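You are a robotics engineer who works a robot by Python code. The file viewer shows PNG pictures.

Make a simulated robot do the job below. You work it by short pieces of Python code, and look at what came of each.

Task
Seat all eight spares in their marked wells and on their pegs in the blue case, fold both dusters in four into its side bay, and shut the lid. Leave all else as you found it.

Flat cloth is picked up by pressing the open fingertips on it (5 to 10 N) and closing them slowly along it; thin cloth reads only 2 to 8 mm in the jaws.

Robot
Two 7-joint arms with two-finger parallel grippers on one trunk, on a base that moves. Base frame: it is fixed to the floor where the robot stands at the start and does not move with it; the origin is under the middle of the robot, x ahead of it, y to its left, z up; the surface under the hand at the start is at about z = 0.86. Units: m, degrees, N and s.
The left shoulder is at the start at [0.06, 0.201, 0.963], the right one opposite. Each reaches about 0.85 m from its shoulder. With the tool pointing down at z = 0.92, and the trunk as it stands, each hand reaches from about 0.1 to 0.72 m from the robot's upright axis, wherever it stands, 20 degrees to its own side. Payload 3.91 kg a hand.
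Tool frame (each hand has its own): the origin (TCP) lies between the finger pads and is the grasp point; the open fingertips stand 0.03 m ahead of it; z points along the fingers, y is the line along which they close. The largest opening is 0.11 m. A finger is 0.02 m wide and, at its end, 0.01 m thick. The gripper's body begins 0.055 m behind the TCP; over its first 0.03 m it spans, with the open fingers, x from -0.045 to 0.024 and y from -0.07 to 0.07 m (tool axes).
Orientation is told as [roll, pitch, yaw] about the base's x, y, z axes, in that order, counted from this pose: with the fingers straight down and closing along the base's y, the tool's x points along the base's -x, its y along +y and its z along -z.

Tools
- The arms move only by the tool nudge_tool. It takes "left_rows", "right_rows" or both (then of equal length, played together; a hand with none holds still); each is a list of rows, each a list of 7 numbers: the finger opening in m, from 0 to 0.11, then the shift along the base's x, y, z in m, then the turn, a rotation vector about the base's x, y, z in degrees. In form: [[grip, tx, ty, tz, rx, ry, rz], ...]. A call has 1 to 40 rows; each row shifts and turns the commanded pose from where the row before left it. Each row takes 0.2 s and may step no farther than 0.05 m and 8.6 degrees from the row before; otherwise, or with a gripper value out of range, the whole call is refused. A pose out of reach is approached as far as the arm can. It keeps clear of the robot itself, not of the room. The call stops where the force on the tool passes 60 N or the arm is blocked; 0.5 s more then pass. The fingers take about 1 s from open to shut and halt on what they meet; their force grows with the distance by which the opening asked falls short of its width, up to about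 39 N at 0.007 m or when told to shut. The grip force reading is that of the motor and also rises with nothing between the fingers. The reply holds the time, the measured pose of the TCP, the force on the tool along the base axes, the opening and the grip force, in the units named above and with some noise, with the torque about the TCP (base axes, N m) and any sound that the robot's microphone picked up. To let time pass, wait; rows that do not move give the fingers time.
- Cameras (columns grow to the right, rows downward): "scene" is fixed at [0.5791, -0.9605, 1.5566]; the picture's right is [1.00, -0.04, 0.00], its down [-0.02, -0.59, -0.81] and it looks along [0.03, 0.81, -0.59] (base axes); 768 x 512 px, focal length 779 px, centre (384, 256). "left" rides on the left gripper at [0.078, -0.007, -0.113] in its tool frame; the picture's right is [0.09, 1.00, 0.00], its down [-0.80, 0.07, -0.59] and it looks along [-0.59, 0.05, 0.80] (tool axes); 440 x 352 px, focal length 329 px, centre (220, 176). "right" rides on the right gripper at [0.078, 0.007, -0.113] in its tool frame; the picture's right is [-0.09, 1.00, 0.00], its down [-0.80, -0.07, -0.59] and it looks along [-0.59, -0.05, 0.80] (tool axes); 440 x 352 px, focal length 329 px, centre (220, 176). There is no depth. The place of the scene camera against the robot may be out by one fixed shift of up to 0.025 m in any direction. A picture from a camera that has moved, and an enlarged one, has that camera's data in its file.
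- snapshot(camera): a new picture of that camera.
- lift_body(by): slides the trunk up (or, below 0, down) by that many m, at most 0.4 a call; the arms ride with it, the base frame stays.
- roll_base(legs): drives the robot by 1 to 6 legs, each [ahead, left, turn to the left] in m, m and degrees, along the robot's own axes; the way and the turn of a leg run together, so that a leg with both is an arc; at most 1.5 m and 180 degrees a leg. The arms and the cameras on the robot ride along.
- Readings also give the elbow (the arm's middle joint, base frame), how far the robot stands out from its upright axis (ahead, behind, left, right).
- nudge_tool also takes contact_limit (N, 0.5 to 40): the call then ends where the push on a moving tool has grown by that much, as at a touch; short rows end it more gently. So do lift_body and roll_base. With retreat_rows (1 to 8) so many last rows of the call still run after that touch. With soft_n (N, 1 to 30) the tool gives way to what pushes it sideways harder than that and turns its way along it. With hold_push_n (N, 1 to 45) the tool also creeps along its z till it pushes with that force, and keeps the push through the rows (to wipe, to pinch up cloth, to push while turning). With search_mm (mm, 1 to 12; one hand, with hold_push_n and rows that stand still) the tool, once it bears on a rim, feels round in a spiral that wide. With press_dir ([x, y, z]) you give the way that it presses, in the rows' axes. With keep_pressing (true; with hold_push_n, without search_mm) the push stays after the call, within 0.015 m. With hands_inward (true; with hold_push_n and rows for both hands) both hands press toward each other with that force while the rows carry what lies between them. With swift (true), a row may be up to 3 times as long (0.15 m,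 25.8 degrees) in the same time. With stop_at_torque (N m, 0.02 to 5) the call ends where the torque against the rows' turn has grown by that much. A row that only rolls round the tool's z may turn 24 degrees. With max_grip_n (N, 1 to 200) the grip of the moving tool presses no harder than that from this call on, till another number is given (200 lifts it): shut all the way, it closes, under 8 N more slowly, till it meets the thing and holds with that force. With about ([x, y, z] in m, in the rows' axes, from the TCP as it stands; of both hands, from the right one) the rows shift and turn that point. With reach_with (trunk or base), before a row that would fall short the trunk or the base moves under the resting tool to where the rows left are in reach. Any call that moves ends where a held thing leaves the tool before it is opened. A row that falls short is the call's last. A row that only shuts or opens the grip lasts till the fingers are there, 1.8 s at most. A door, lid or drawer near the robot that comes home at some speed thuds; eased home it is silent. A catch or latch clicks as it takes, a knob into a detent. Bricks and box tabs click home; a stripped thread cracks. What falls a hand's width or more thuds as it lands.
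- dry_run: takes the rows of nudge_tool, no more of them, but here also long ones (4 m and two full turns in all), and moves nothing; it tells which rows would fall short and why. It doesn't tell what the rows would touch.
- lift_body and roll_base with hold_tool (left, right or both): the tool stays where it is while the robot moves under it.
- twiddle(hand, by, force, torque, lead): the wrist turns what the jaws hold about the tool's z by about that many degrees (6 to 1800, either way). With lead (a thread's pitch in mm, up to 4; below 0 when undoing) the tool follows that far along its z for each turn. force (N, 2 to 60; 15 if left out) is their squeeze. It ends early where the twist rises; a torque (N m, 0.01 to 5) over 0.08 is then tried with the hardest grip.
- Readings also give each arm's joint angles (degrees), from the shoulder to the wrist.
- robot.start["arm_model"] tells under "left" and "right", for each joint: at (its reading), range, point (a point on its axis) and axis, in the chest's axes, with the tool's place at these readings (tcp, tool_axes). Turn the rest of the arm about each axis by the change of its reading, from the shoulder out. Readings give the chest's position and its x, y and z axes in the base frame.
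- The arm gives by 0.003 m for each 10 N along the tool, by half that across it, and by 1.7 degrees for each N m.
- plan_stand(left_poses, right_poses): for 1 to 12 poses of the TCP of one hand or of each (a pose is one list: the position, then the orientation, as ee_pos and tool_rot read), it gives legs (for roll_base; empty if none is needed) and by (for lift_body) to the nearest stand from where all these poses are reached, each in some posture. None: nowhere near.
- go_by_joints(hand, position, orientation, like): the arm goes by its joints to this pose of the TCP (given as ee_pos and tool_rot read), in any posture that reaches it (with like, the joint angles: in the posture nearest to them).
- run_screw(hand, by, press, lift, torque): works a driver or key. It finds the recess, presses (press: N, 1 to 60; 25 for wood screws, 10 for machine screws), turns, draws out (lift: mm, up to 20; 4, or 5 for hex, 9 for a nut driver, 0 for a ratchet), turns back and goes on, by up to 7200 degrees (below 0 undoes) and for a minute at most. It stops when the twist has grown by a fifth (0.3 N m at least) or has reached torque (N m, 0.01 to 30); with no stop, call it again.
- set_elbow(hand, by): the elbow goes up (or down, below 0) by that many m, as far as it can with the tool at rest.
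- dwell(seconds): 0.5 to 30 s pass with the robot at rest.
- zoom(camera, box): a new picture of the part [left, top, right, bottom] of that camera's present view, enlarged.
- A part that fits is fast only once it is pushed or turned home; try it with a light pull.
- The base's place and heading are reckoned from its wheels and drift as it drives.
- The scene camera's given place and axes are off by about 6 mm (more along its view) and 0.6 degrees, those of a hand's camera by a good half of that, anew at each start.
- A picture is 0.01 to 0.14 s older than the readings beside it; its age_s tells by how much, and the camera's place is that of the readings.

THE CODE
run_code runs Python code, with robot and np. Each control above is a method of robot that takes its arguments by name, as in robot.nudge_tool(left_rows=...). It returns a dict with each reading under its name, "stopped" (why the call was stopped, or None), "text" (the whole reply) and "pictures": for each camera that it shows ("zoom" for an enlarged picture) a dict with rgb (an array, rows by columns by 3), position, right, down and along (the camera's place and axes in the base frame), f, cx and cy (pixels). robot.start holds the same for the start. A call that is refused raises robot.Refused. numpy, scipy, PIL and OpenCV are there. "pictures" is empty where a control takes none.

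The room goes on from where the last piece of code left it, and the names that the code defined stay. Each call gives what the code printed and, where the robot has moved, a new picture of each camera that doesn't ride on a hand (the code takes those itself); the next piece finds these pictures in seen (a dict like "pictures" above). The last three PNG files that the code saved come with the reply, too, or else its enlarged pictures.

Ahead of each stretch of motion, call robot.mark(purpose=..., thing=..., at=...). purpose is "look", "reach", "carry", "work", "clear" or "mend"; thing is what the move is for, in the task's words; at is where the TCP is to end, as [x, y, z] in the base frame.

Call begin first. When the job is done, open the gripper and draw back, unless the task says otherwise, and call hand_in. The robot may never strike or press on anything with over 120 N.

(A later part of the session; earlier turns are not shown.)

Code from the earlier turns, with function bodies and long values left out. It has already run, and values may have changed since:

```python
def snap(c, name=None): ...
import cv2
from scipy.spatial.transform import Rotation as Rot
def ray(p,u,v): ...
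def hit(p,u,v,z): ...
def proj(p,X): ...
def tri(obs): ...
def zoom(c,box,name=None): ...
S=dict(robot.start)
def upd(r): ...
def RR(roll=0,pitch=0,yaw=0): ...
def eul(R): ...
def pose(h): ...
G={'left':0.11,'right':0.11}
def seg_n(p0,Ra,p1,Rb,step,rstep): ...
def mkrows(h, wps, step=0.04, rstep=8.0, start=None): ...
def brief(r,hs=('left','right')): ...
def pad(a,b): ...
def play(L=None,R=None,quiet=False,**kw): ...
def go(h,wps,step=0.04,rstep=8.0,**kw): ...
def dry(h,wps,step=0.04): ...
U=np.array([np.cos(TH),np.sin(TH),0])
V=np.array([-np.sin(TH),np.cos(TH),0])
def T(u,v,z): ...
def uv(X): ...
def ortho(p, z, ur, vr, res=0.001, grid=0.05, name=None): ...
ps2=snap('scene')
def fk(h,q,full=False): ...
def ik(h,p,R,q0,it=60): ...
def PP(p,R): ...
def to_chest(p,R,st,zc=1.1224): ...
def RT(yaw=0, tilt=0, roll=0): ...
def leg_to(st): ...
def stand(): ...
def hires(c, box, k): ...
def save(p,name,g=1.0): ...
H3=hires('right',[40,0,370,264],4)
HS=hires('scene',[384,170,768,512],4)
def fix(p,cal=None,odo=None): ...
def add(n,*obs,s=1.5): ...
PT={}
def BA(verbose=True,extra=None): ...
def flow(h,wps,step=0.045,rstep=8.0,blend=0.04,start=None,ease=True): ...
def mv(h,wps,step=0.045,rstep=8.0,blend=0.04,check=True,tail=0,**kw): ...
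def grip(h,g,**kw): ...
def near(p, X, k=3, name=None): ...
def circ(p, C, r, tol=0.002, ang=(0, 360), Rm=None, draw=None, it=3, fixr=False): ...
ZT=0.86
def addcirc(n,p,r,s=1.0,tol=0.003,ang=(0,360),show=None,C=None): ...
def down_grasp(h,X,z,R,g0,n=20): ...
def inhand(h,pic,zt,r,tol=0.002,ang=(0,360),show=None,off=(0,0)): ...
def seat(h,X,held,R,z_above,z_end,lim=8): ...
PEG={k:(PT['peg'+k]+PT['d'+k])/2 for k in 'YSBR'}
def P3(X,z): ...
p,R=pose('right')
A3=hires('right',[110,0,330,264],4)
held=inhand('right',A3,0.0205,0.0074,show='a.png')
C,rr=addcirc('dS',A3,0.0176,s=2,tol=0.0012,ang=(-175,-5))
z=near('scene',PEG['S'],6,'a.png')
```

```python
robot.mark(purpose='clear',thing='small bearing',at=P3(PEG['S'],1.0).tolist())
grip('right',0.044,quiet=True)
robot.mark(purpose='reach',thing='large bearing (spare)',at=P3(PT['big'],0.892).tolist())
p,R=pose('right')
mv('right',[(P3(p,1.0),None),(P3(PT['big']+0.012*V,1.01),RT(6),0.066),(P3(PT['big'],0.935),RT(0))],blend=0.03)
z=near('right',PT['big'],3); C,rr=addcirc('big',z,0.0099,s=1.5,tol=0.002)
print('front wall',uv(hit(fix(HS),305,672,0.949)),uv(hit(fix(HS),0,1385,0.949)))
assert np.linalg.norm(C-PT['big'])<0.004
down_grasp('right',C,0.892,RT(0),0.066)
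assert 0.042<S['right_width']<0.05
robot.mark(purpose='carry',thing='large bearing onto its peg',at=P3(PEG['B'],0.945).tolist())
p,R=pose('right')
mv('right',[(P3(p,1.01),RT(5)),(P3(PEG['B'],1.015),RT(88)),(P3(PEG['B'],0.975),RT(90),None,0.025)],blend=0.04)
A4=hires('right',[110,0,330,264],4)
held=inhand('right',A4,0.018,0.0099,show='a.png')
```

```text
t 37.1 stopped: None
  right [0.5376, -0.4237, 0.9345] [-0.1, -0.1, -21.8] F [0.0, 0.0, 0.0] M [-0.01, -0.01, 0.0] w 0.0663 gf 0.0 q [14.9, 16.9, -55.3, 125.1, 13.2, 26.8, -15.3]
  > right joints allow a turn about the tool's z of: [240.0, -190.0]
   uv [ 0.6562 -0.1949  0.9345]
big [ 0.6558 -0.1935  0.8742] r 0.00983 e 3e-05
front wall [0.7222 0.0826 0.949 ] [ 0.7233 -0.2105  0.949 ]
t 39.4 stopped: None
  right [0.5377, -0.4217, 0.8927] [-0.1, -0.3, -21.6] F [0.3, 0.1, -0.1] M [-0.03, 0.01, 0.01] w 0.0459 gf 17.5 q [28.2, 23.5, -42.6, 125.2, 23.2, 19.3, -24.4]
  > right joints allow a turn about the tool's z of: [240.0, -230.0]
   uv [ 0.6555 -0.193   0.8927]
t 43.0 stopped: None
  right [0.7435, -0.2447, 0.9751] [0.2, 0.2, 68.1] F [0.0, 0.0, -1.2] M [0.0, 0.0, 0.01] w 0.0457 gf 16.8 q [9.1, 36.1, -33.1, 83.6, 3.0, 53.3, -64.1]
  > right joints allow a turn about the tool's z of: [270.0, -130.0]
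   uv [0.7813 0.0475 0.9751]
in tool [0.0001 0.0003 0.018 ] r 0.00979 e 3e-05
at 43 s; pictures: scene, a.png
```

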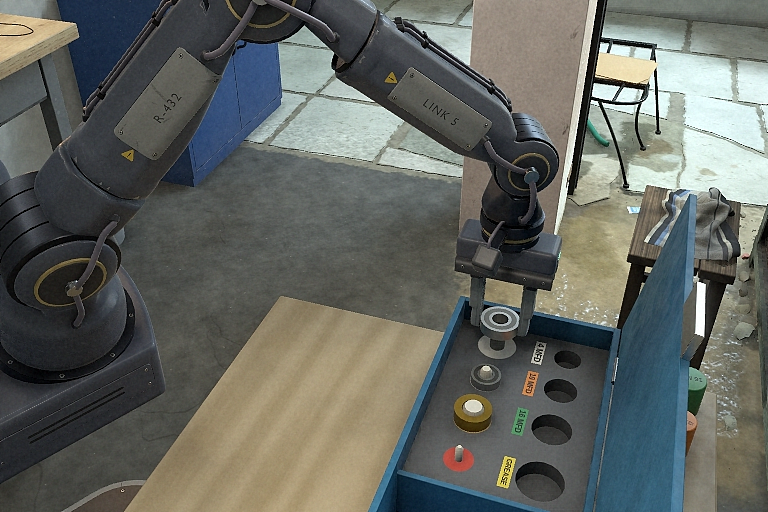

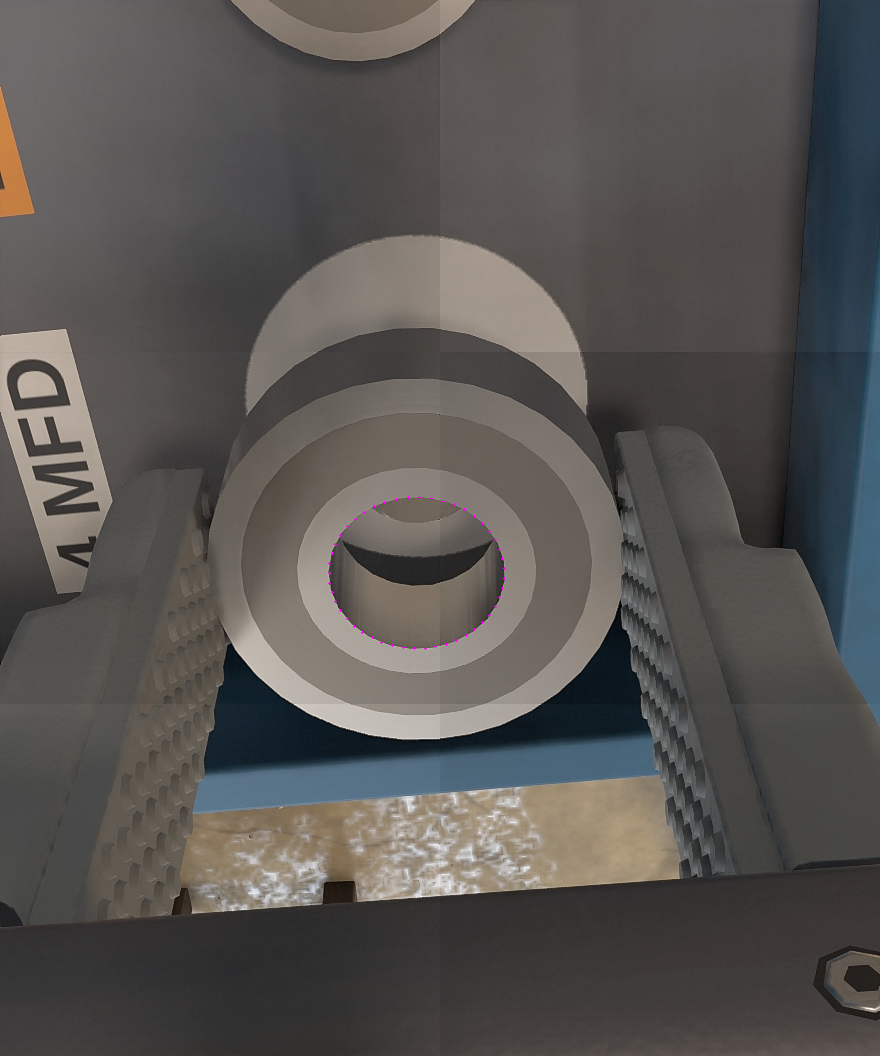

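```python
C,rr=addcirc('dB',A4,0.0235,s=2,tol=0.0012,ang=(-170,-10))
r=seat('right',(C+PEG['B'])/2-0.0004*U,held,RT(90),0.969,0.9425)
z=near('scene',PEG['B'],6,'a.png')
for n,o in dict(k1=((H3,995,407),(HS,917,1020)),k2=((H3,1088,405),(HS,931,921)),lidcorner_in=((H3,1183,406),(HS,954,805)),).items():
    X,e=tri([(fix(p),u,v) for p,u,v in o]); print(n,uv(X),e)
print('knuckle r',uv(hit(fix(H3),287,424,0.951)),uv(hit(fix(H3),380,422,0.951)))
print('case back right outer',uv(hit(fix(H3),158,421,0.9495)),'inner',uv(hit(fix(H3),171,406,0.9495)),'divider',uv(hit(fix(H3),571,380,0.9455)),uv(hit(fix(H3),585,380,0.9455)))
print('bay floor',uv(hit(fix(H3),219,334,0.865)),uv(hit(fix(H3),565,325,0.865)))
print('lid top corner',uv(hit(fix(HS),1224,263,1.145)),uv(hit(fix(HS),1251,269,1.1435)))
for n in PT:
    if n.startswith('tab'): print(n,uv(PT[n]))
```

```text
dB [0.7808 0.0467 0.913 ] r 0.02349 e 3e-05
t 45.2 stopped: stopped in row 7 (right hand): the force on the tool changed by as much as was asked; the commanded pose now lies on the row's line, as far along as the tool got
  right [0.7427, -0.2451, 0.9464] [0.0, 0.1, 68.4] F [-0.6, -0.3, 0.6] M [0.04, 0.0, 0.01] w 0.0457 gf 17.1 q [10.2, 39.1, -33.3, 84.7, 5.2, 49.2, -65.9]
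  > right joints allow a turn about the tool's z of: [270.0, -130.0] | stopped in row 7 (right hand): the force on the tool changed by as much as was asked; the commanded pose now lies on the row's line, as far along as the tool got
   uv [0.7807 0.0469 0.9464]
k1 [ 0.9214 -0.0055  0.9448] [array([-0.1, -0.3]), array([ 0.5, -0.2])]
k2 [0.9207 0.0346 0.9463] [array([0., 0.]), array([-0.,  0.])]
lidcorner_in [0.9196 0.0738 0.956 ] [array([2.3, 5.2]), array([-7.4,  4.2])]
knuckle r [ 0.9196 -0.3107  0.951 ] [ 0.9196 -0.2709  0.951 ]
case back right outer [ 0.9177 -0.3658  0.9495] inner [ 0.9109 -0.3584  0.9495] divider [ 0.9046 -0.1881  0.9455] [ 0.9047 -0.1821  0.9455]
bay floor [ 0.9159 -0.3625  0.865 ] [ 0.9149 -0.1974  0.865 ]
lid top corner [0.9564 0.0855 1.145 ] [0.9633 0.0873 1.1435]
tab_in_l [ 0.9627 -0.104   1.1693]
tab_in_r [ 0.9629 -0.1731  1.1699]
tab_out_l [ 0.9694 -0.1038  1.1689]
tab_out_r [ 0.9694 -0.1732  1.1698]
tab_root_l [ 0.9576 -0.1037  1.1436]
tab_root_r [ 0.9577 -0.1732  1.1441]
at 45 s; pictures: scene, a.png
```

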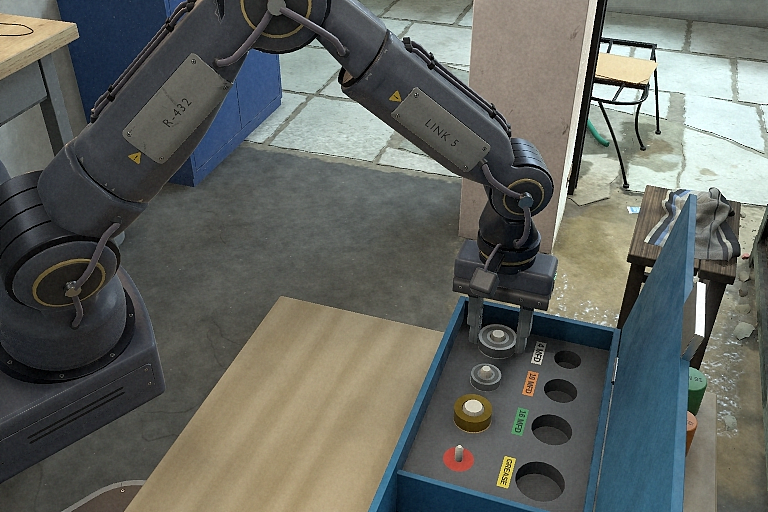

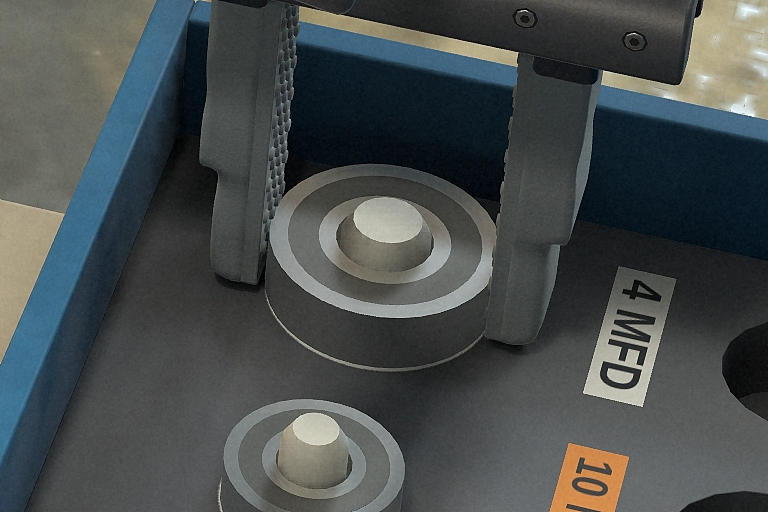

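```python
HU,HZ,VT=0.921,0.947,-0.1385
def lidpose(phi,back=0.0,dep=0.018,lat=0.0):
    t=38-8*phi/101; f=np.radians(phi);tr=np.radians(t)
    e=np.array([-np.cos(f),np.sin(f)]);n=np.array([np.sin(f),np.cos(f)]);d=np.array([np.sin(tr),-np.cos(tr)]);c=np.array([np.cos(tr),np.sin(tr)])
    E=np.array([HU,HZ])+0.2265*e+0.0035*n; al=np.radians(90-phi-t); l=-dep*np.tan(al)/2+lat
    P=E-(0.03-dep+back)*d-l*c
    return T(P[0],VT,P[1]),Rot.from_rotvec(-V*tr).as_matrix()@RT(90)
robot.mark(purpose='clear',thing='large bearing',at=P3(PEG['B'],1.02).tolist())
grip('right',0.054,quiet=True)
p,R=pose('right')
wp=[(P3(p,1.04),None),(T(0.83,-0.08,1.18),lidpose(101)[1]),lidpose(101,0.04),(*lidpose(101),None,0.02)]
rows=flow('right',wp+[(*lidpose(a),None,0.03) for a in range(91,-1,-13)])
print(len(rows),robot.dry_run(right_rows=rows)['text'])
robot.mark(purpose='reach',thing='lid tab, to get at the spares behind the lid',at=lidpose(101)[0].tolist())
mv('right',wp)
z=near('scene',lidpose(101)[0],3,'a.png'); z=near('right',PT['tab_in_r'],1.6,'b.png')
```

```text
25 every row is in reach
t 48.8 stopped: None
  right [0.8368, -0.4822, 1.1741] [-30.2, 0.0, 68.1] F [0.0, -0.2, 0.1] M [0.03, -0.01, 0.02] w 0.0537 gf 0.0 q [22.3, 21.5, -42.7, 65.3, 3.7, 50.5, -87.8]
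  > right joints allow a turn about the tool's z of: [290.0, -90.0]
   uv [ 0.9558 -0.1386  1.1741]
at 49 s; pictures: scene, a.png, b.png
```

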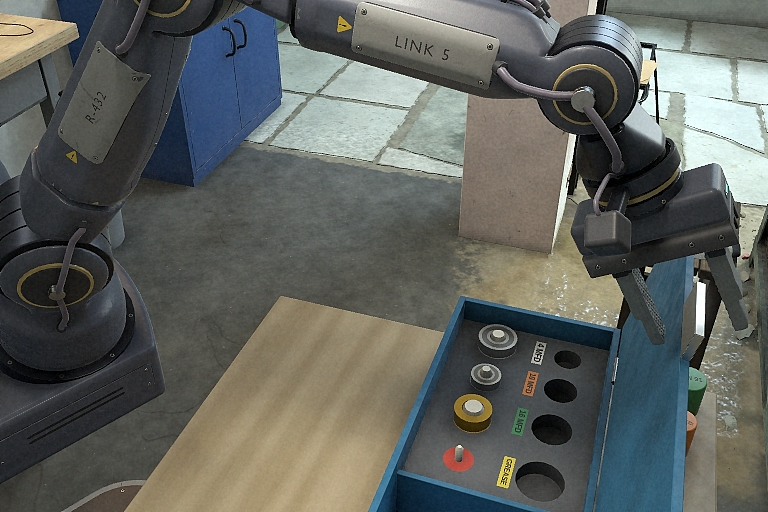

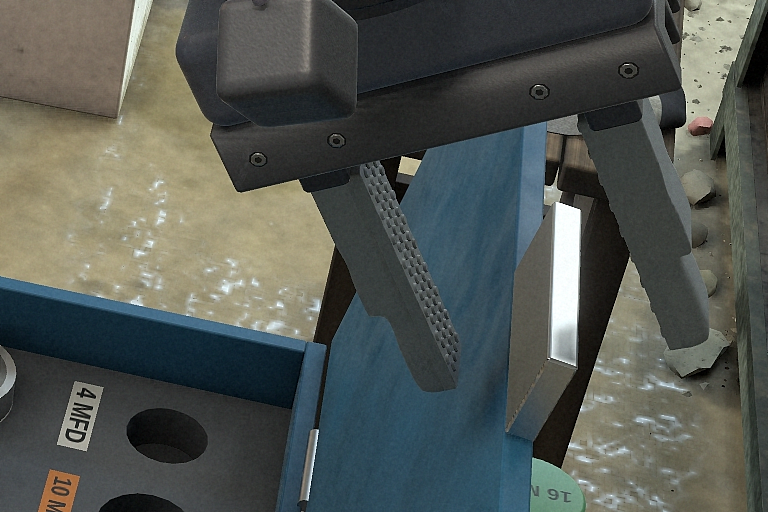

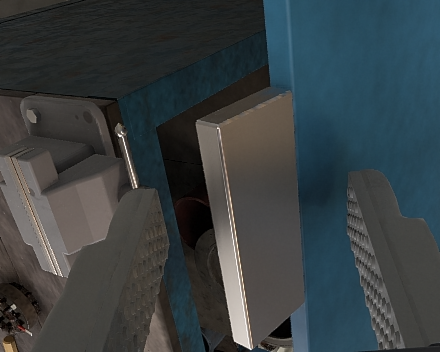

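```python
robot.mark(purpose='work',thing='lid, lowered to reach the spares behind it',at=lidpose(0)[0].tolist())
mv('right',[(*lidpose(a),0.042,0.01) for a in (95,89,83)],blend=0.01,contact_limit=10)
z=near('scene',lidpose(83)[0],3,'a.png')
```

```text
t 52.1 stopped: None
  right [0.773, -0.4568, 1.1812] [-31.1, -0.3, 68.6] F [0.1, 0.1, 0.0] M [-0.01, 0.01, -0.02] w 0.041 gf 0.0 q [5.0, 8.0, -49.4, 83.2, -12.5, 44.7, -77.2]
  > right joints allow a turn about the tool's z of: [290.0, -100.0]
   uv [ 0.8871 -0.1386  1.1812]
at 52 s; pictures: scene, a.png
```

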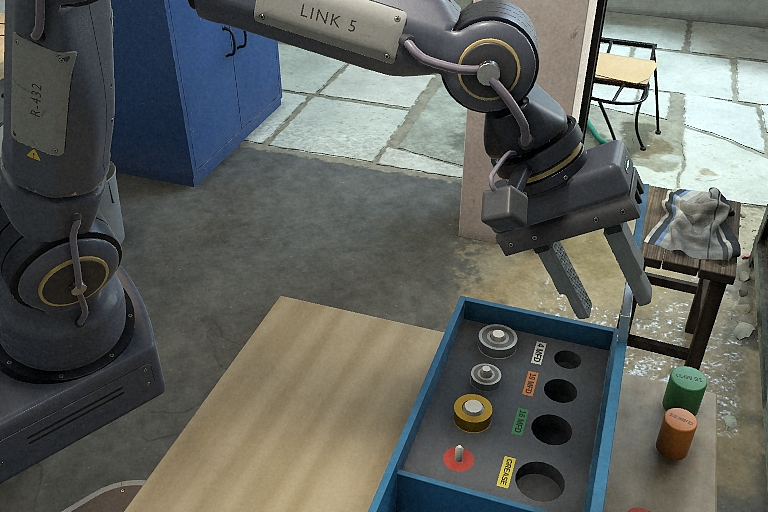

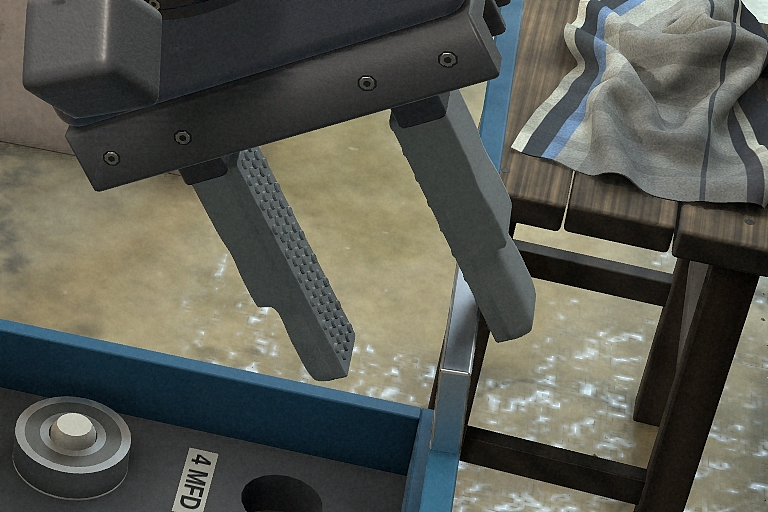

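```python
mv('right',[(*lidpose(a),0.042 if a>40 else 0.05,0.025 if a>12 else 0.012) for a in (74,64,54,44,34,24,14,6)],blend=0.02)
z=near('scene',lidpose(6)[0],3,'a.png'); z=near('right',lidpose(6)[0],1.6,'b.png')
```

```text
t 55.5 stopped: None
  right [0.5949, -0.3849, 0.9894] [-37.7, -0.1, 68.4] F [0.2, -0.1, 0.0] M [0.03, 0.01, 0.0] w 0.05 gf 0.0 q [8.6, 3.9, -40.8, 140.8, -137.8, 23.2, 53.1]
  > right joints allow a turn about the tool's z of: [120.0, -250.0] | heard: thud
   uv [ 0.6951 -0.1377  0.9894]
at 55 s; pictures: scene, a.png, b.png
```

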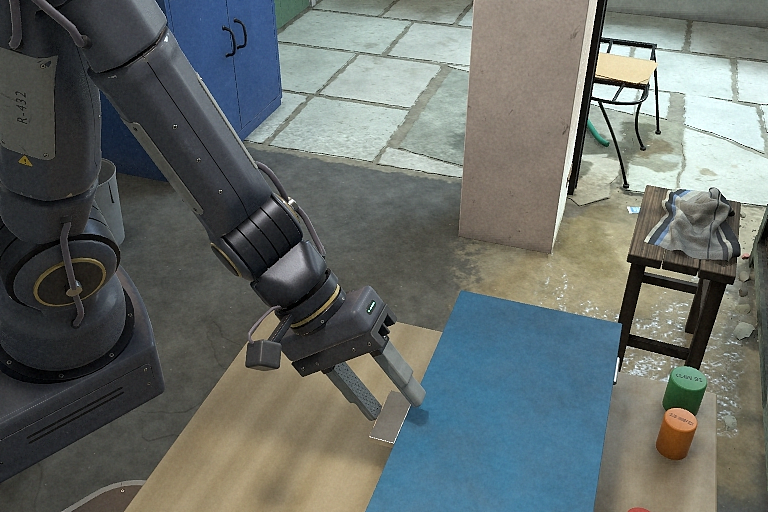

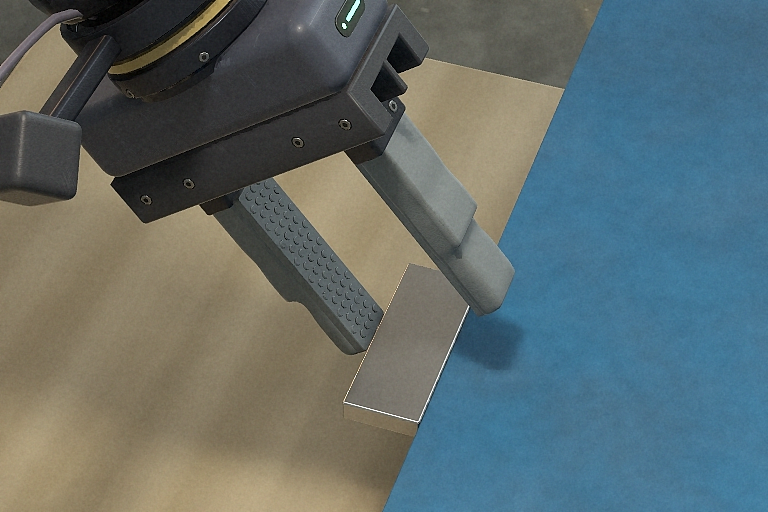

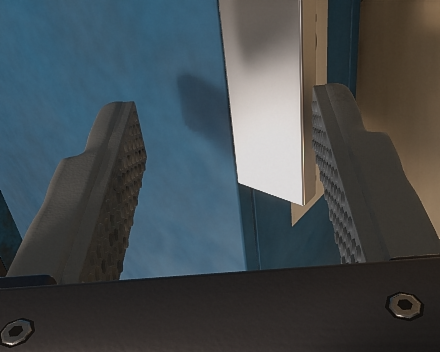

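```python
p,R=pose('right')
robot.mark(purpose='reach',thing='spares behind the case',at=T(0.93,-0.16,1.14).tolist())
mv('right',[(p-R[:,2]*0.03+[0,0,0.02],None,0.07),(T(0.80,-0.15,1.12),RT(40,8)),(T(0.93,-0.16,1.14),RT(0,0))])
H5=hires('right',[0,0,440,264],4); save(H5,'a.png',0.8)
HS2=hires('scene',[576,340,768,512],4); save(HS2,'b.png',0.9)
```

```text
t 58.9 stopped: None
  right [0.8057, -0.4934, 1.1404] [-0.4, 0.5, -22.0] F [0.0, -0.3, -0.4] M [0.06, 0.0, 0.0] w 0.07 gf 0.1 q [36.4, 39.9, -53.6, 36.1, 26.3, 95.0, -6.9]
  > right joints allow a turn about the tool's z of: [180.0, -170.0]
   uv [ 0.931  -0.1605  1.1404]
at 59 s; pictures: scene, a.png, b.png
```

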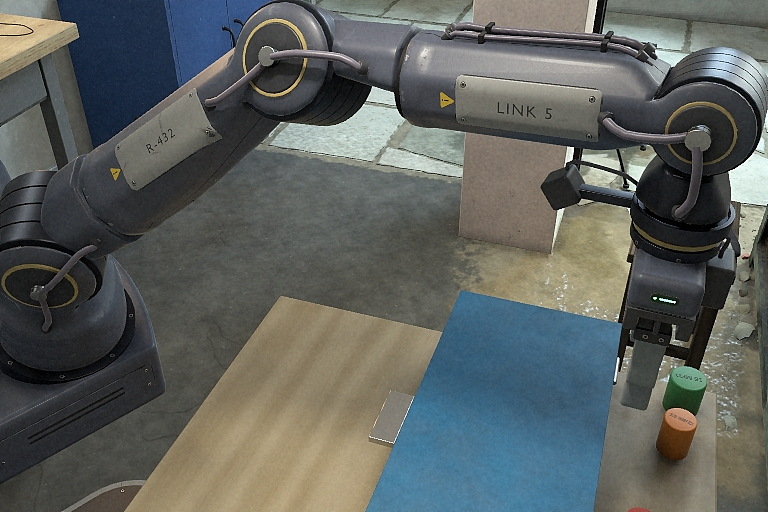

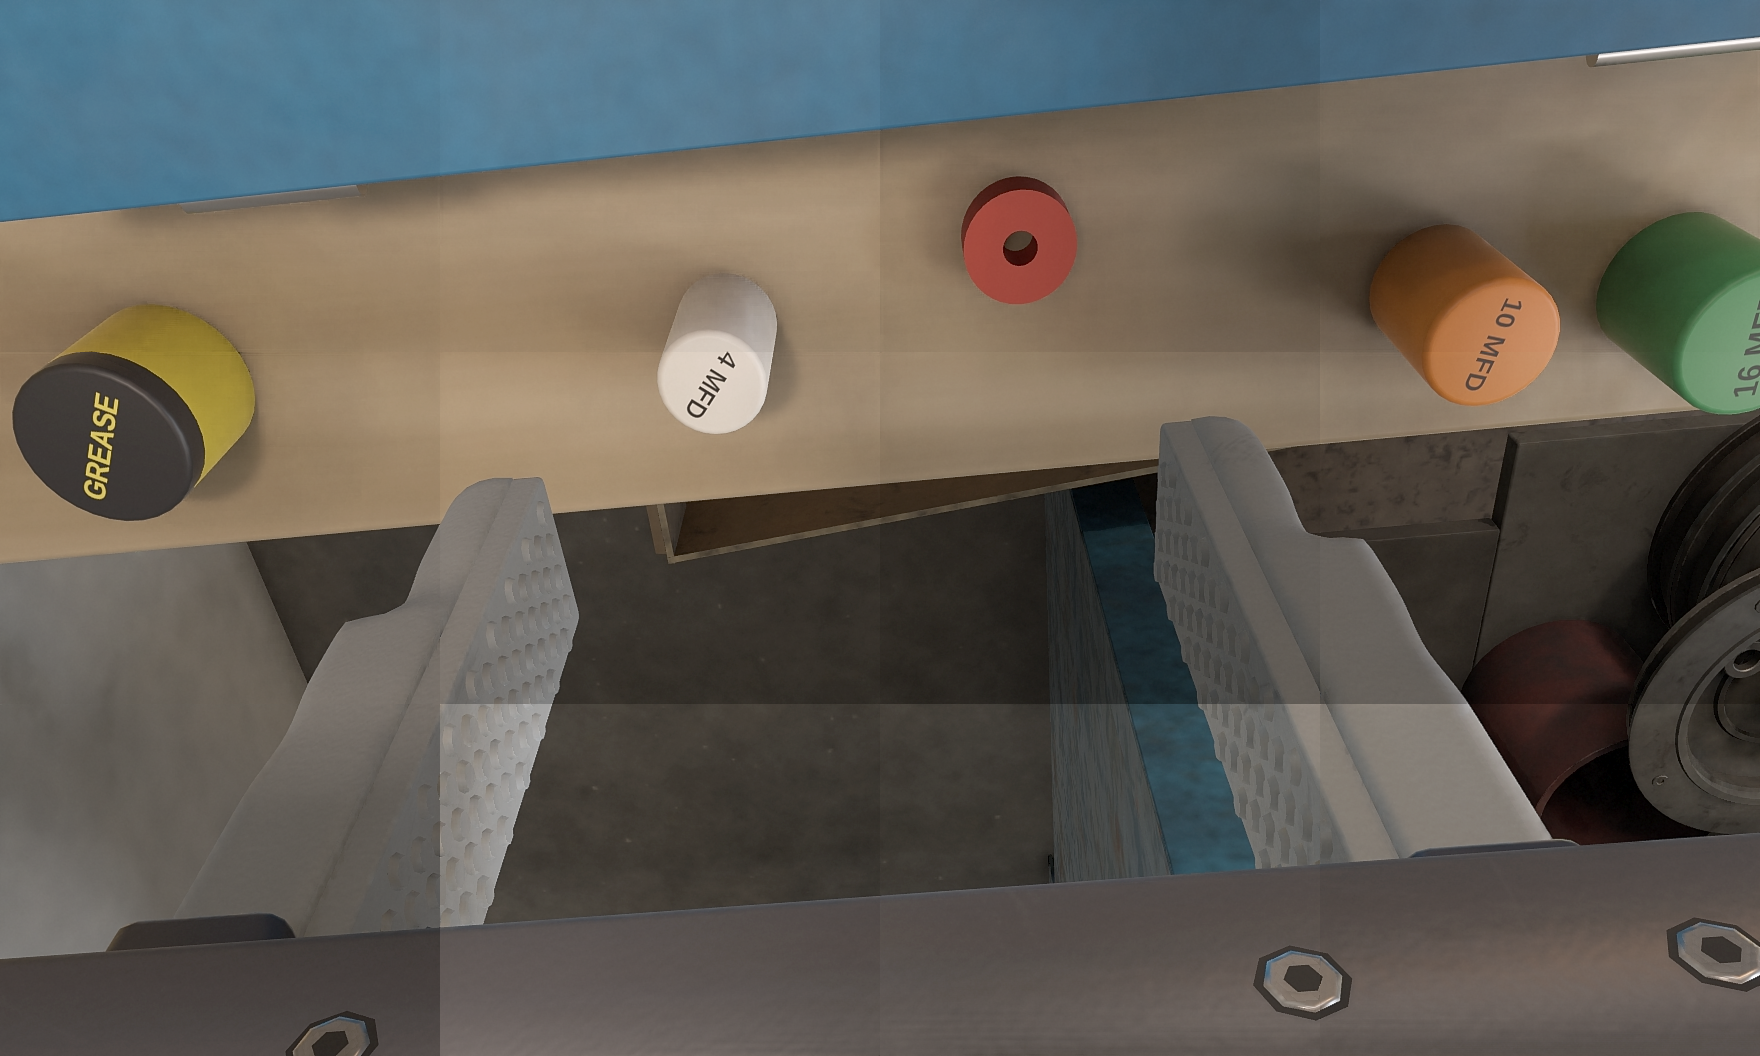

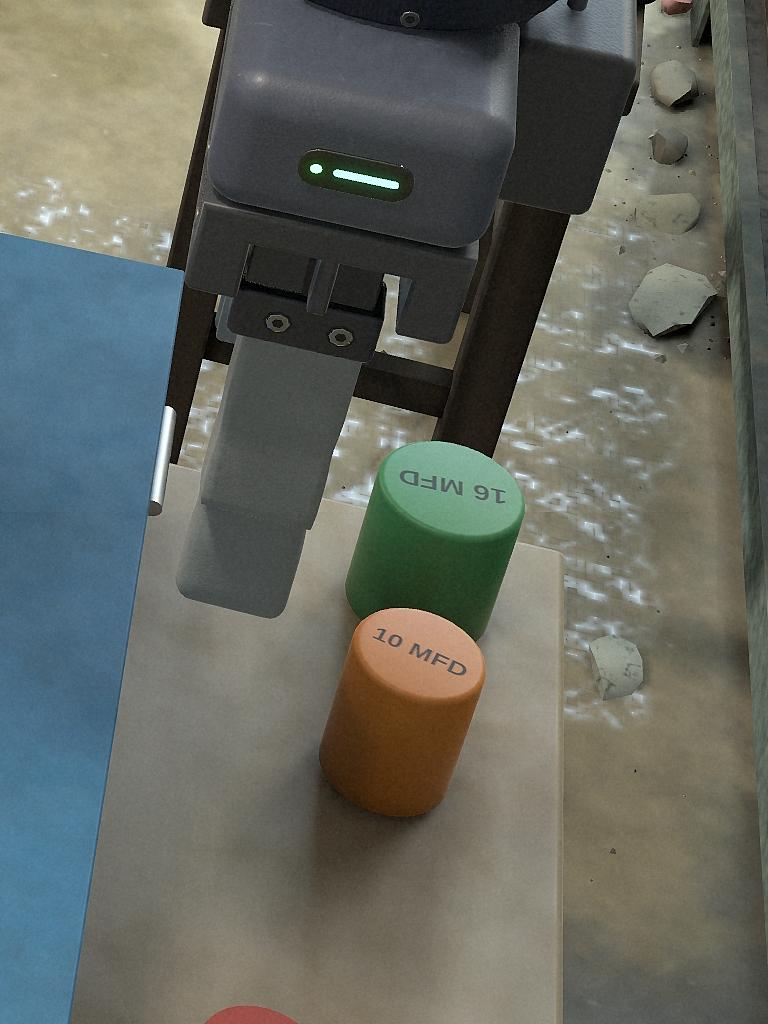

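```python
def cylfit(p,Cb,r,h,draw=None,tolb=0.002):
    # bottom rim (side toward camera) and top rim (side away); returns centre, r, height
    q=fix(p); d=uv(np.array(q['position']))-uv(Cb); a=np.degrees(np.arctan2(d[1],d[0]))
    C,rr,e=circ(p,P3(Cb,Cb[2]),r,tolb,(a-75,a+75),draw=draw,fixr=True)
    best=None
    Ct,rt,e2=circ(p,P3(C,Cb[2]+h),r,0.003,(a+105,a+255),draw=draw,fixr=True)
    o=np.array(q['position']);dv=Ct-o; s=((C-o)[:2]@dv[:2])/(dv[:2]@dv[:2]); top=o+dv*s
    return C,top[2]-ZT,np.linalg.norm((top-C)[:2]),e,e2
im=H5['rgb'].copy();f5=fix(H5)
OBJ={}
for n,(ub,vb),(ut,vt),r in (('G',(163,388),(107,436),0.0235),('4',(725,325),(713,382),0.0145),('10',(1440,293),(1490,342),0.0175),('16',(1680,290),(1745,340),0.0205)):
    Cb=hit(f5,ub,vb,0.8612); o,d=ray(f5,ut,vt); s=((Cb-o)[:2]@d[:2])/(d[:2]@d[:2]); h=(o+d*s)[2]-0.8612
    out=cylfit(H5,Cb,r,h,im); print(n,uv(Cb),round(h,4),uv(out[0]),np.round(out[1:],5)); OBJ[n]=dict(C=out[0],r=r,h=out[1])
for zt in (0.870,0.872,0.874):
    C,rr,e=circ(H5,hit(f5,1020,247,zt),0.016,0.001); print(zt,uv(C),rr,uv(circ(H5,P3(C,0.8602),rr,0.001,(120,240),fixr=True)[0]))
save(im[150:560],'a.png',0.8)
for n,o in (('10',((H5,1490,342),(HS2,420,653))),):
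    X,e=tri([(fix(p),u,v) for p,u,v in o]); print(n,uv(X),e)
im=HS2['rgb'].copy()
for n in ('10','16'):
    aa=np.linspace(0,6.28,40)
    for z in (ZT,ZT+OBJ[n]['h']):
        for x,y in proj(fix(HS2),P3(OBJ[n]['C'],z)+OBJ[n]['r']*(np.cos(aa)[:,None]*U+np.sin(aa)[:,None]*V)): cv2.circle(im,(int(x),int(y)),1,(255,0,255),-1)
save(im[400:850,280:600],'b.png')
```

```text
G [ 0.9961 -0.3859  0.8612] 0.036 [ 0.9938 -0.3831  0.8612] [0.0408 0.0017 0.0003 0.0006]
4 [ 0.9927 -0.2094  0.8612] 0.0435 [ 0.9916 -0.2084  0.8612] [0.0501 0.0001 0.0001 0.0001]
10 [1.003  0.0041 0.8612] 0.0396 [1.0004 0.0017 0.8612] [0.0489 0.0005 0.0002 0.0001]
16 [1.0088 0.0753 0.8612] 0.038 [1.006  0.0748 0.8612] [0.037  0.002  0.0004 0.0004]
0.87 [ 0.9754 -0.1207  0.87  ] 0.01612013552957695 [ 0.9744 -0.121   0.8602]
0.872 [ 0.9748 -0.1209  0.872 ] 0.016034897725526808 [ 0.9743 -0.1211  0.8602]
0.874 [ 0.9742 -0.1211  0.874 ] 0.01595088616177299 [ 0.9742 -0.1211  0.8602]
10 [1.0005 0.0011 0.9077] [array([0.5, 1.1]), array([-1.1,  0.4])]
at 59 s; pictures: a.png, b.png
```

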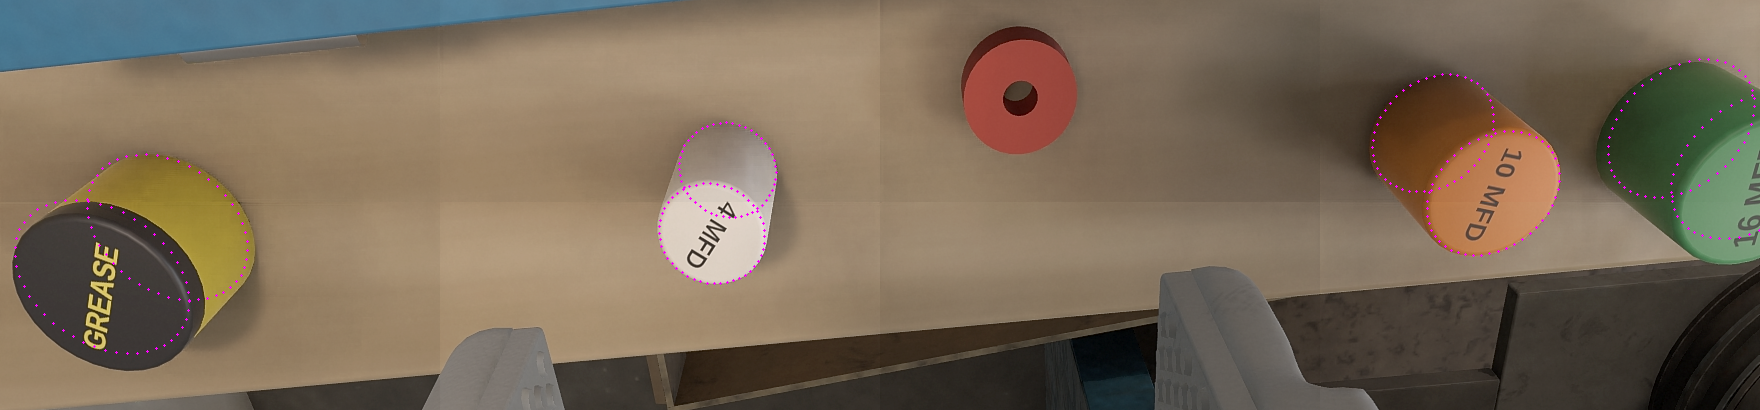

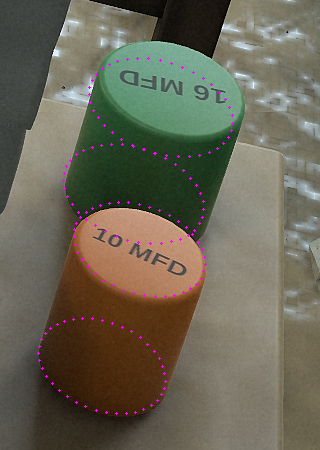

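```python
OBJ['16'].update(C=P3(hit(fix(HS2),452,489,0.908),ZT),r=0.021,h=0.048)
OBJ['G'].update(C=P3(hit(f5,107,436,0.908),ZT),r=0.024,h=0.048)
OBJ['10'].update(C=T(1.0005,0.0013,ZT),r=0.018,h=0.048); OBJ['4'].update(C=P3(hit(f5,713,382,0.908),ZT),r=0.015,h=0.048)
OBJ['R']=dict(C=T(0.9743,-0.1211,ZT),r=0.016,h=0.0135)
for n in OBJ: print(n,uv(OBJ[n]['C']))
NAME={'4':'4 MFD capacitor','10':'10 MFD capacitor','16':'16 MFD capacitor','G':'grease tin','R':'red ring'}
GR={'4':(RT(-3,10),0.908),'10':(RT(15,16),0.91),'16':(RT(20,22),0.912),'G':(RT(-18,16),0.91),'R':(RT(3,0),0.892)}
PARK={'4':T(0.65,-0.235,ZT),'10':T(0.65,-0.035,ZT),'16':T(0.645,0.055,ZT),'G':T(0.645,-0.33,ZT),'R':T(0.63,-0.135,ZT)}
def tcp_for(n,C):
    R,z=GR[n]; d=R[:,2]; return P3(C,z)-np.array([d[0],d[1],0])*0.012
for n in GR:
    R,z=GR[n]; p=tcp_for(n,OBJ[n]['C']); q,e=ik('right',*to_chest(p,R,stand()),[40,55,-40,40,20,60,0],300); q2,e2=ik('right',*to_chest(p+[0,0,0.125]-0.015*U,R,stand()),q,300); print(n,np.round(q),round(e,4),np.round(q2),round(e2,4))
def fetch_reach(n,via=[]):
    R,z=GR[n];p=tcp_for(n,OBJ[n]['C']);g=2*OBJ[n]['r']+0.018
    robot.mark(purpose='reach',thing=NAME[n]+' behind the case',at=p.tolist())
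    mv('right',via+[(p+[0,0,0.11]-0.015*U,R,g),(p+[0,0,0.05]-0.004*U,R,g,0.035)])
    z_=near('right',P3(OBJ[n]['C'],ZT+OBJ[n]['h']),2,None); im=z_['rgb'].copy()
    C,rr,e=circ(z_,P3(OBJ[n]['C'],ZT+OBJ[n]['h']-(0.001 if n!='R' else 0)),OBJ[n]['r'],0.003,(-80,80),draw=im,fixr=True); save(im,'a.png',0.8)
    print('seen',uv(C),'shift',C[:2]-OBJ[n]['C'][:2],e); return C
def fetch_carry(n,C):
    R,z=GR[n];p=tcp_for(n,C);g=G['right']
    mv('right',[(p,R,g,0.025)],quiet=True); r=grip('right',0.0,max_grip_n=20)
    assert abs(S['right_width']-2*OBJ[n]['r'])<0.004
    p0,_=pose('right'); q=tcp_for(n,PARK[n]); q[2]=p0[2]+0.0003
    robot.mark(purpose='carry',thing=NAME[n]+' to the front, clear of the lid',at=q.tolist())
    zc=z+0.125
    mv('right',[(P3(p0-0.008*U,zc),None),(P3(q,zc),None),(q+[0,0,0.015],R),(q,R,None,0.008)],blend=0.04)
    robot.mark(purpose='clear',thing=NAME[n],at=(q+[0,0,0.1]).tolist())
    grip('right',g,quiet=True)
C=fetch_reach('4')
```

```text
G [ 0.9914 -0.3789  0.86  ]
4 [ 0.9917 -0.2083  0.86  ]
10 [1.0005 0.0013 0.86  ]
16 [1.007  0.0714 0.86  ]
R [ 0.9743 -0.1211  0.86  ]
4 [ 51.  55. -35.  45.  25.  57.  -9.] 0.0 [ 45.  43. -39.  47.  21.  68.  -8.] 0.0
10 [ 34.  61. -35.  39.  20.  53.  -6.] 0.0 [ 28.  49. -38.  42.  17.  64.  -5.] 0.0
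16 [ 30.  65. -35.  35.  20.  49.  -5.] 0.0 [ 24.  53. -38.  38.  17.  59.  -4.] 0.0001
G [ 67.  55. -35.  41.  30.  53. -10.] 0.0001 [ 64.  42. -38.  43.  27.  64. -10.] 0.0
R [ 46.  63. -36.  32.  22.  72.  -4.] 0.0 [ 41.  50. -38.  37.  19.  81.  -4.] 0.0001
t 61.1 stopped: None
  right [0.8387, -0.5577, 0.9578] [0.2, -9.9, -24.6] F [-0.1, -0.1, 0.0] M [0.02, -0.01, 0.02] w 0.0469 gf 0.1 q [44.7, 52.0, -49.3, 47.5, 35.5, 62.8, -14.2]
  > right joints allow a turn about the tool's z of: [190.0, -170.0]
   uv [ 0.9855 -0.2081  0.9578]
seen [ 0.9923 -0.2089  0.907 ] shift [ 0.0003 -0.0009] 7.293624278884893e-05
at 61 s; pictures: scene, a.png
```

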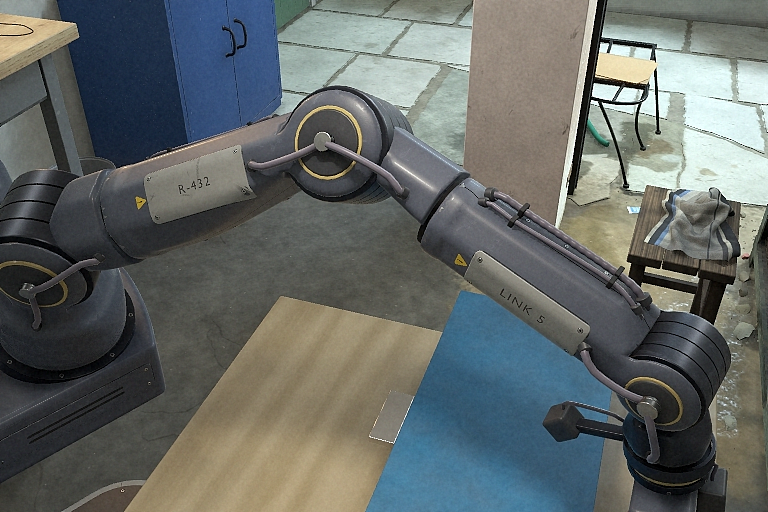

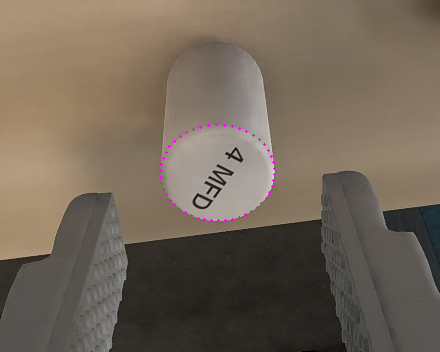

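```python
fetch_carry('4',C)
p,R=pose('right')
C=fetch_reach('R',[(P3(p,1.02),None)])
```

```text
t 63.8 stopped: None
  right [0.8419, -0.5602, 0.908] [-0.2, -10.1, -24.5] F [0.0, -0.1, 0.8] M [0.01, -0.01, 0.0] w 0.0291 gf 17.9 q [47.0, 56.8, -47.2, 46.4, 36.4, 58.3, -14.3]
  > right joints allow a turn about the tool's z of: [190.0, -170.0]
t 68.3 stopped: None
  right [0.5155, -0.4575, 0.9083] [0.1, -10.3, -24.6] F [-0.1, 0.0, -0.5] M [0.0, 0.0, 0.0] w 0.0289 gf 17.8 q [42.6, 14.6, -34.5, 132.7, 42.3, 7.2, -50.6]
  > right joints allow a turn about the tool's z of: [250.0, -230.0]
   uv [ 0.6481 -0.2345  0.9083]
t 72.9 stopped: None
  right [0.8564, -0.4717, 0.9415] [0.2, 0.0, -18.9] F [-0.1, -0.1, 0.0] M [0.01, 0.0, 0.0] w 0.0508 gf 0.2 q [40.9, 58.5, -48.6, 37.1, 32.5, 75.8, -7.9]
  > right joints allow a turn about the tool's z of: [180.0, -170.0]
   uv [ 0.9701 -0.1216  0.9415]
seen [ 0.9743 -0.1211  0.8735] shift [-0. -0.] 3.989787447540756e-05
at 73 s; pictures: scene, a.png
```

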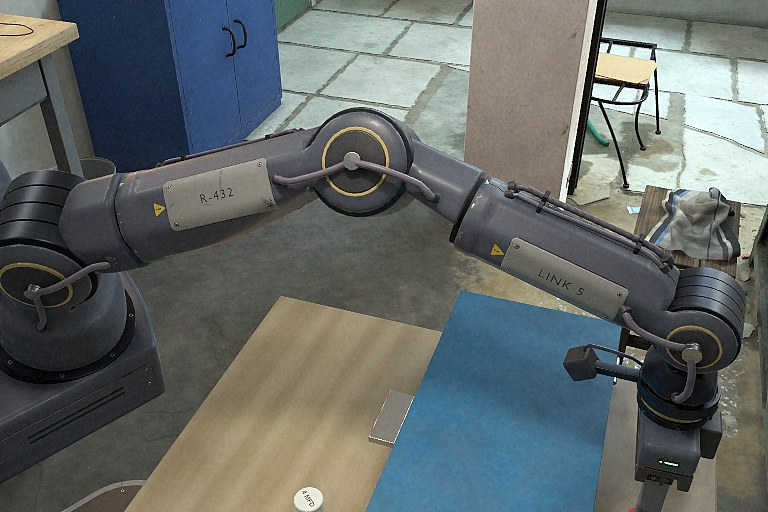

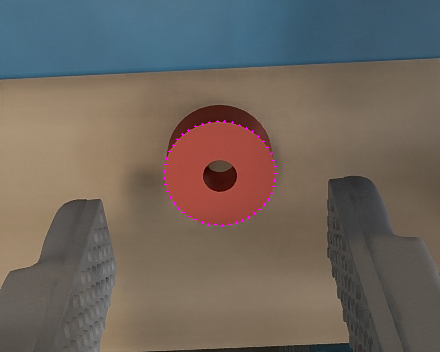

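```python
fetch_carry('R',C)
p,R=pose('right')
C=fetch_reach('10',[(P3(p,1.02),None)])
```

```text
t 75.3 stopped: None
  right [0.861, -0.4721, 0.8925] [-0.4, 0.2, -18.8] F [-0.2, 0.2, 0.9] M [0.01, 0.0, 0.02] w 0.0309 gf 18.0 q [42.8, 64.5, -50.0, 34.0, 35.7, 73.3, -7.7]
  > right joints allow a turn about the tool's z of: [180.0, -170.0]
t 78.7 stopped: None
  right [0.5348, -0.3583, 0.893] [0.1, -0.2, -18.4] F [-0.1, 0.1, -0.3] M [0.0, -0.01, 0.02] w 0.0309 gf 17.9 q [11.8, 26.2, -48.1, 129.8, 27.8, 16.7, -20.7]
  > right joints allow a turn about the tool's z of: [230.0, -230.0]
   uv [ 0.6294 -0.1352  0.893 ]
t 82.6 stopped: None
  right [0.9232, -0.3667, 0.9596] [0.3, -16.1, -6.7] F [0.0, 0.0, 0.1] M [0.02, 0.0, 0.02] w 0.0541 gf 0.1 q [28.3, 57.4, -47.5, 43.0, 31.1, 57.4, -11.2]
  > right joints allow a turn about the tool's z of: [190.0, -180.0]
   uv [0.9934 0.0006 0.9596]
seen [1.0014 0.0017 0.907 ] shift [0.001  0.0001] 8.01191964183709e-05
at 83 s; pictures: scene, a.png
```

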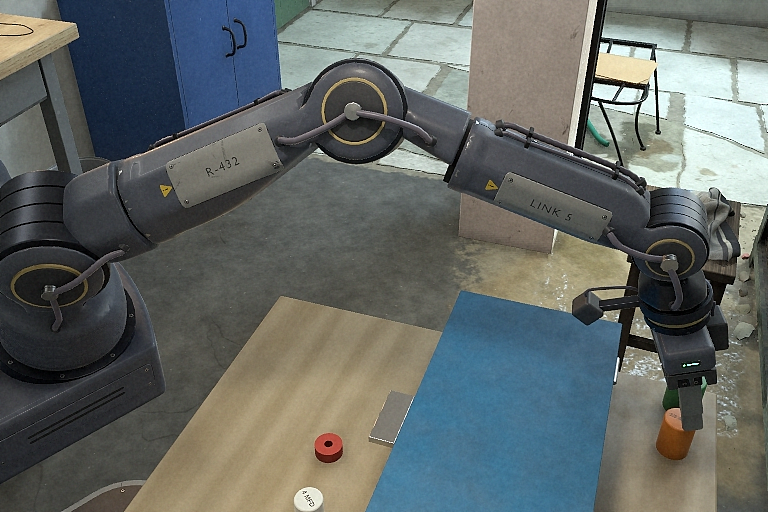

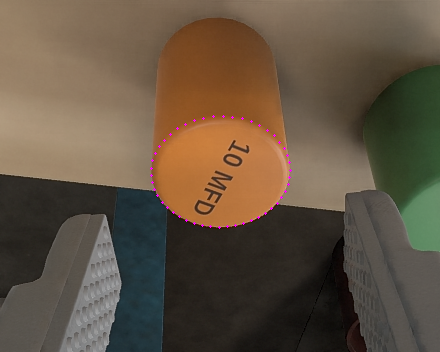

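```python
G['right']=0.048
fetch_carry('10',C)
p,R=pose('right')
C=fetch_reach('16',[(P3(p,1.025),None)])
```

```text
t 85.0 stopped: None
  right [0.9276, -0.3685, 0.9097] [-0.2, -15.9, -6.7] F [0.0, -0.2, -0.1] M [0.03, 0.01, 0.01] w 0.035 gf 17.7 q [31.0, 62.6, -45.8, 40.7, 31.6, 54.1, -10.8]
  > right joints allow a turn about the tool's z of: [190.0, -180.0]
t 88.7 stopped: None
  right [0.5875, -0.2725, 0.9109] [0.1, -15.9, -6.8] F [-0.1, -0.2, -0.5] M [0.04, -0.01, 0.0] w 0.035 gf 18.1 q [-6.3, 28.7, -46.5, 131.4, 23.5, 0.6, -9.5]
  > right joints allow a turn about the tool's z of: [320.0, -350.0]
   uv [ 0.6466 -0.036   0.9109]
t 93.1 stopped: None
  right [0.9544, -0.3037, 0.961] [-0.1, -22.2, -2.0] F [0.1, -0.2, -0.1] M [0.01, 0.01, 0.02] w 0.06 gf 0.0 q [24.7, 60.1, -44.5, 39.6, 27.8, 51.8, -8.3]
  > right joints allow a turn about the tool's z of: [190.0, -180.0]
   uv [0.9991 0.0707 0.961 ]
seen [1.0076 0.0725 0.907 ] shift [0.0009 0.0008] 5.585407674591928e-05
at 93 s; pictures: scene, a.png
```

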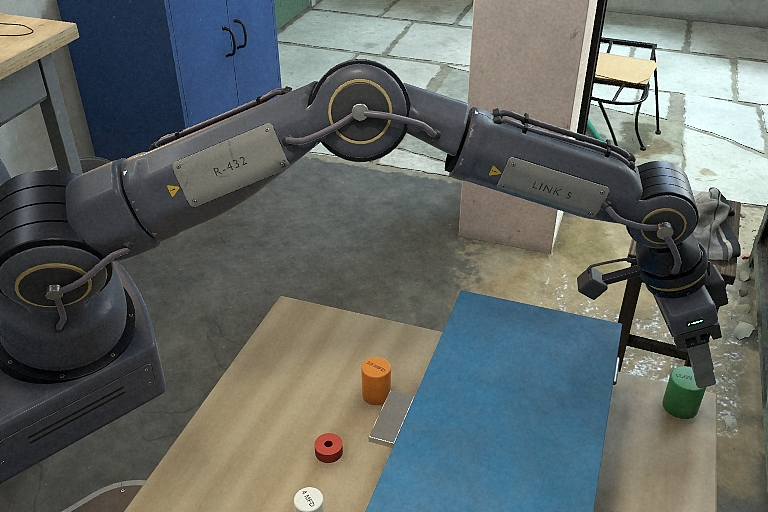

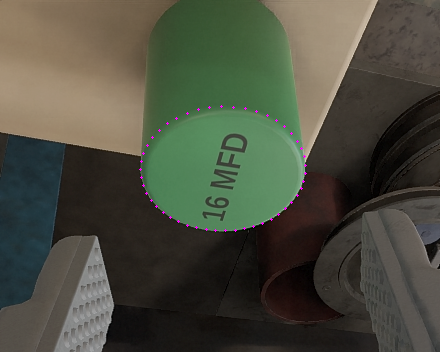

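```python
fetch_carry('16',C)
p,R=pose('right')
C=fetch_reach('G',[(P3(p,1.03),None)])
```

```text
t 96.5 stopped: None
  right [0.9582, -0.3052, 0.9132] [0.0, -21.7, -1.6] F [0.4, 0.1, 1.2] M [0.01, -0.03, 0.01] w 0.041 gf 18.1 q [27.7, 65.0, -42.5, 37.0, 28.4, 49.1, -8.8]
  > right joints allow a turn about the tool's z of: [190.0, -180.0]
t 100.3 stopped: None
  right [0.6145, -0.1871, 0.9134] [0.0, -22.4, -1.6] F [0.3, 0.1, 1.0] M [0.03, -0.02, 0.0] w 0.041 gf 19.0 q [-21.1, 39.0, -48.2, 126.5, 17.0, -2.1, 9.0]
  > right joints allow a turn about the tool's z of: [230.0, -290.0]
   uv [0.6401 0.0534 0.9134]
t 106.3 stopped: None
  right [0.7742, -0.7142, 0.9605] [0.3, -15.9, -39.9] F [-0.2, -0.2, 0.1] M [0.03, -0.01, 0.02] w 0.066 gf 0.1 q [62.3, 51.2, -47.3, 44.2, 40.7, 59.1, -14.7]
  > right joints allow a turn about the tool's z of: [190.0, -170.0]
   uv [ 0.9834 -0.3773  0.9605]
seen [ 0.9946 -0.3821  0.907 ] shift [ 0.0017 -0.0041] 0.00013796043886192685
at 106 s; pictures: scene, a.png
```

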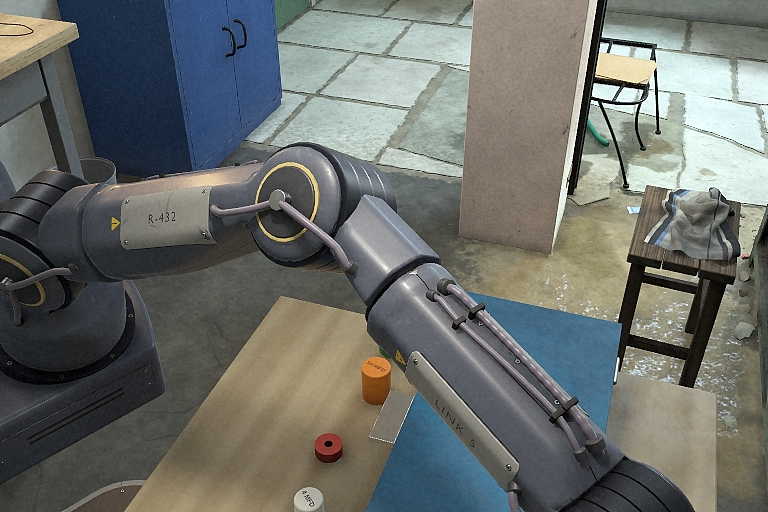

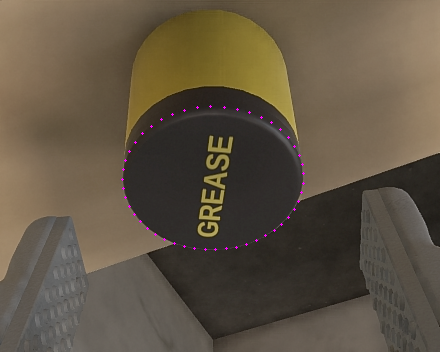

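```python
fetch_carry('G',C)
z=near('scene',T(0.70,-0.14,0.95),4,'b.png')
print('tab tip shut',uv(hit(fix(ps2),369,437,0.954)),uv(hit(fix(ps2),391,391,0.954)))
```

```text
t 109.1 stopped: None
  right [0.7799, -0.7213, 0.9101] [-0.3, -16.0, -39.3] F [0.2, 0.1, 0.3] M [0.01, -0.02, 0.0] w 0.0474 gf 18.7 q [65.1, 57.1, -45.2, 40.4, 41.5, 55.9, -14.5]
  > right joints allow a turn about the tool's z of: [190.0, -170.0]
t 113.5 stopped: None
  right [0.4752, -0.5432, 0.9113] [0.2, -15.9, -39.9] F [-0.2, -0.3, -0.8] M [0.04, -0.01, 0.01] w 0.0474 gf 19.3 q [-57.3, -14.6, -146.3, 131.3, -79.2, 3.9, 65.4]
  > right joints allow a turn about the tool's z of: [110.0, -250.0]
   uv [ 0.6424 -0.329   0.9113]
tab tip shut [ 0.6948 -0.1753  0.954 ] [ 0.695  -0.1071  0.954 ]
at 114 s; pictures: scene, b.png
```

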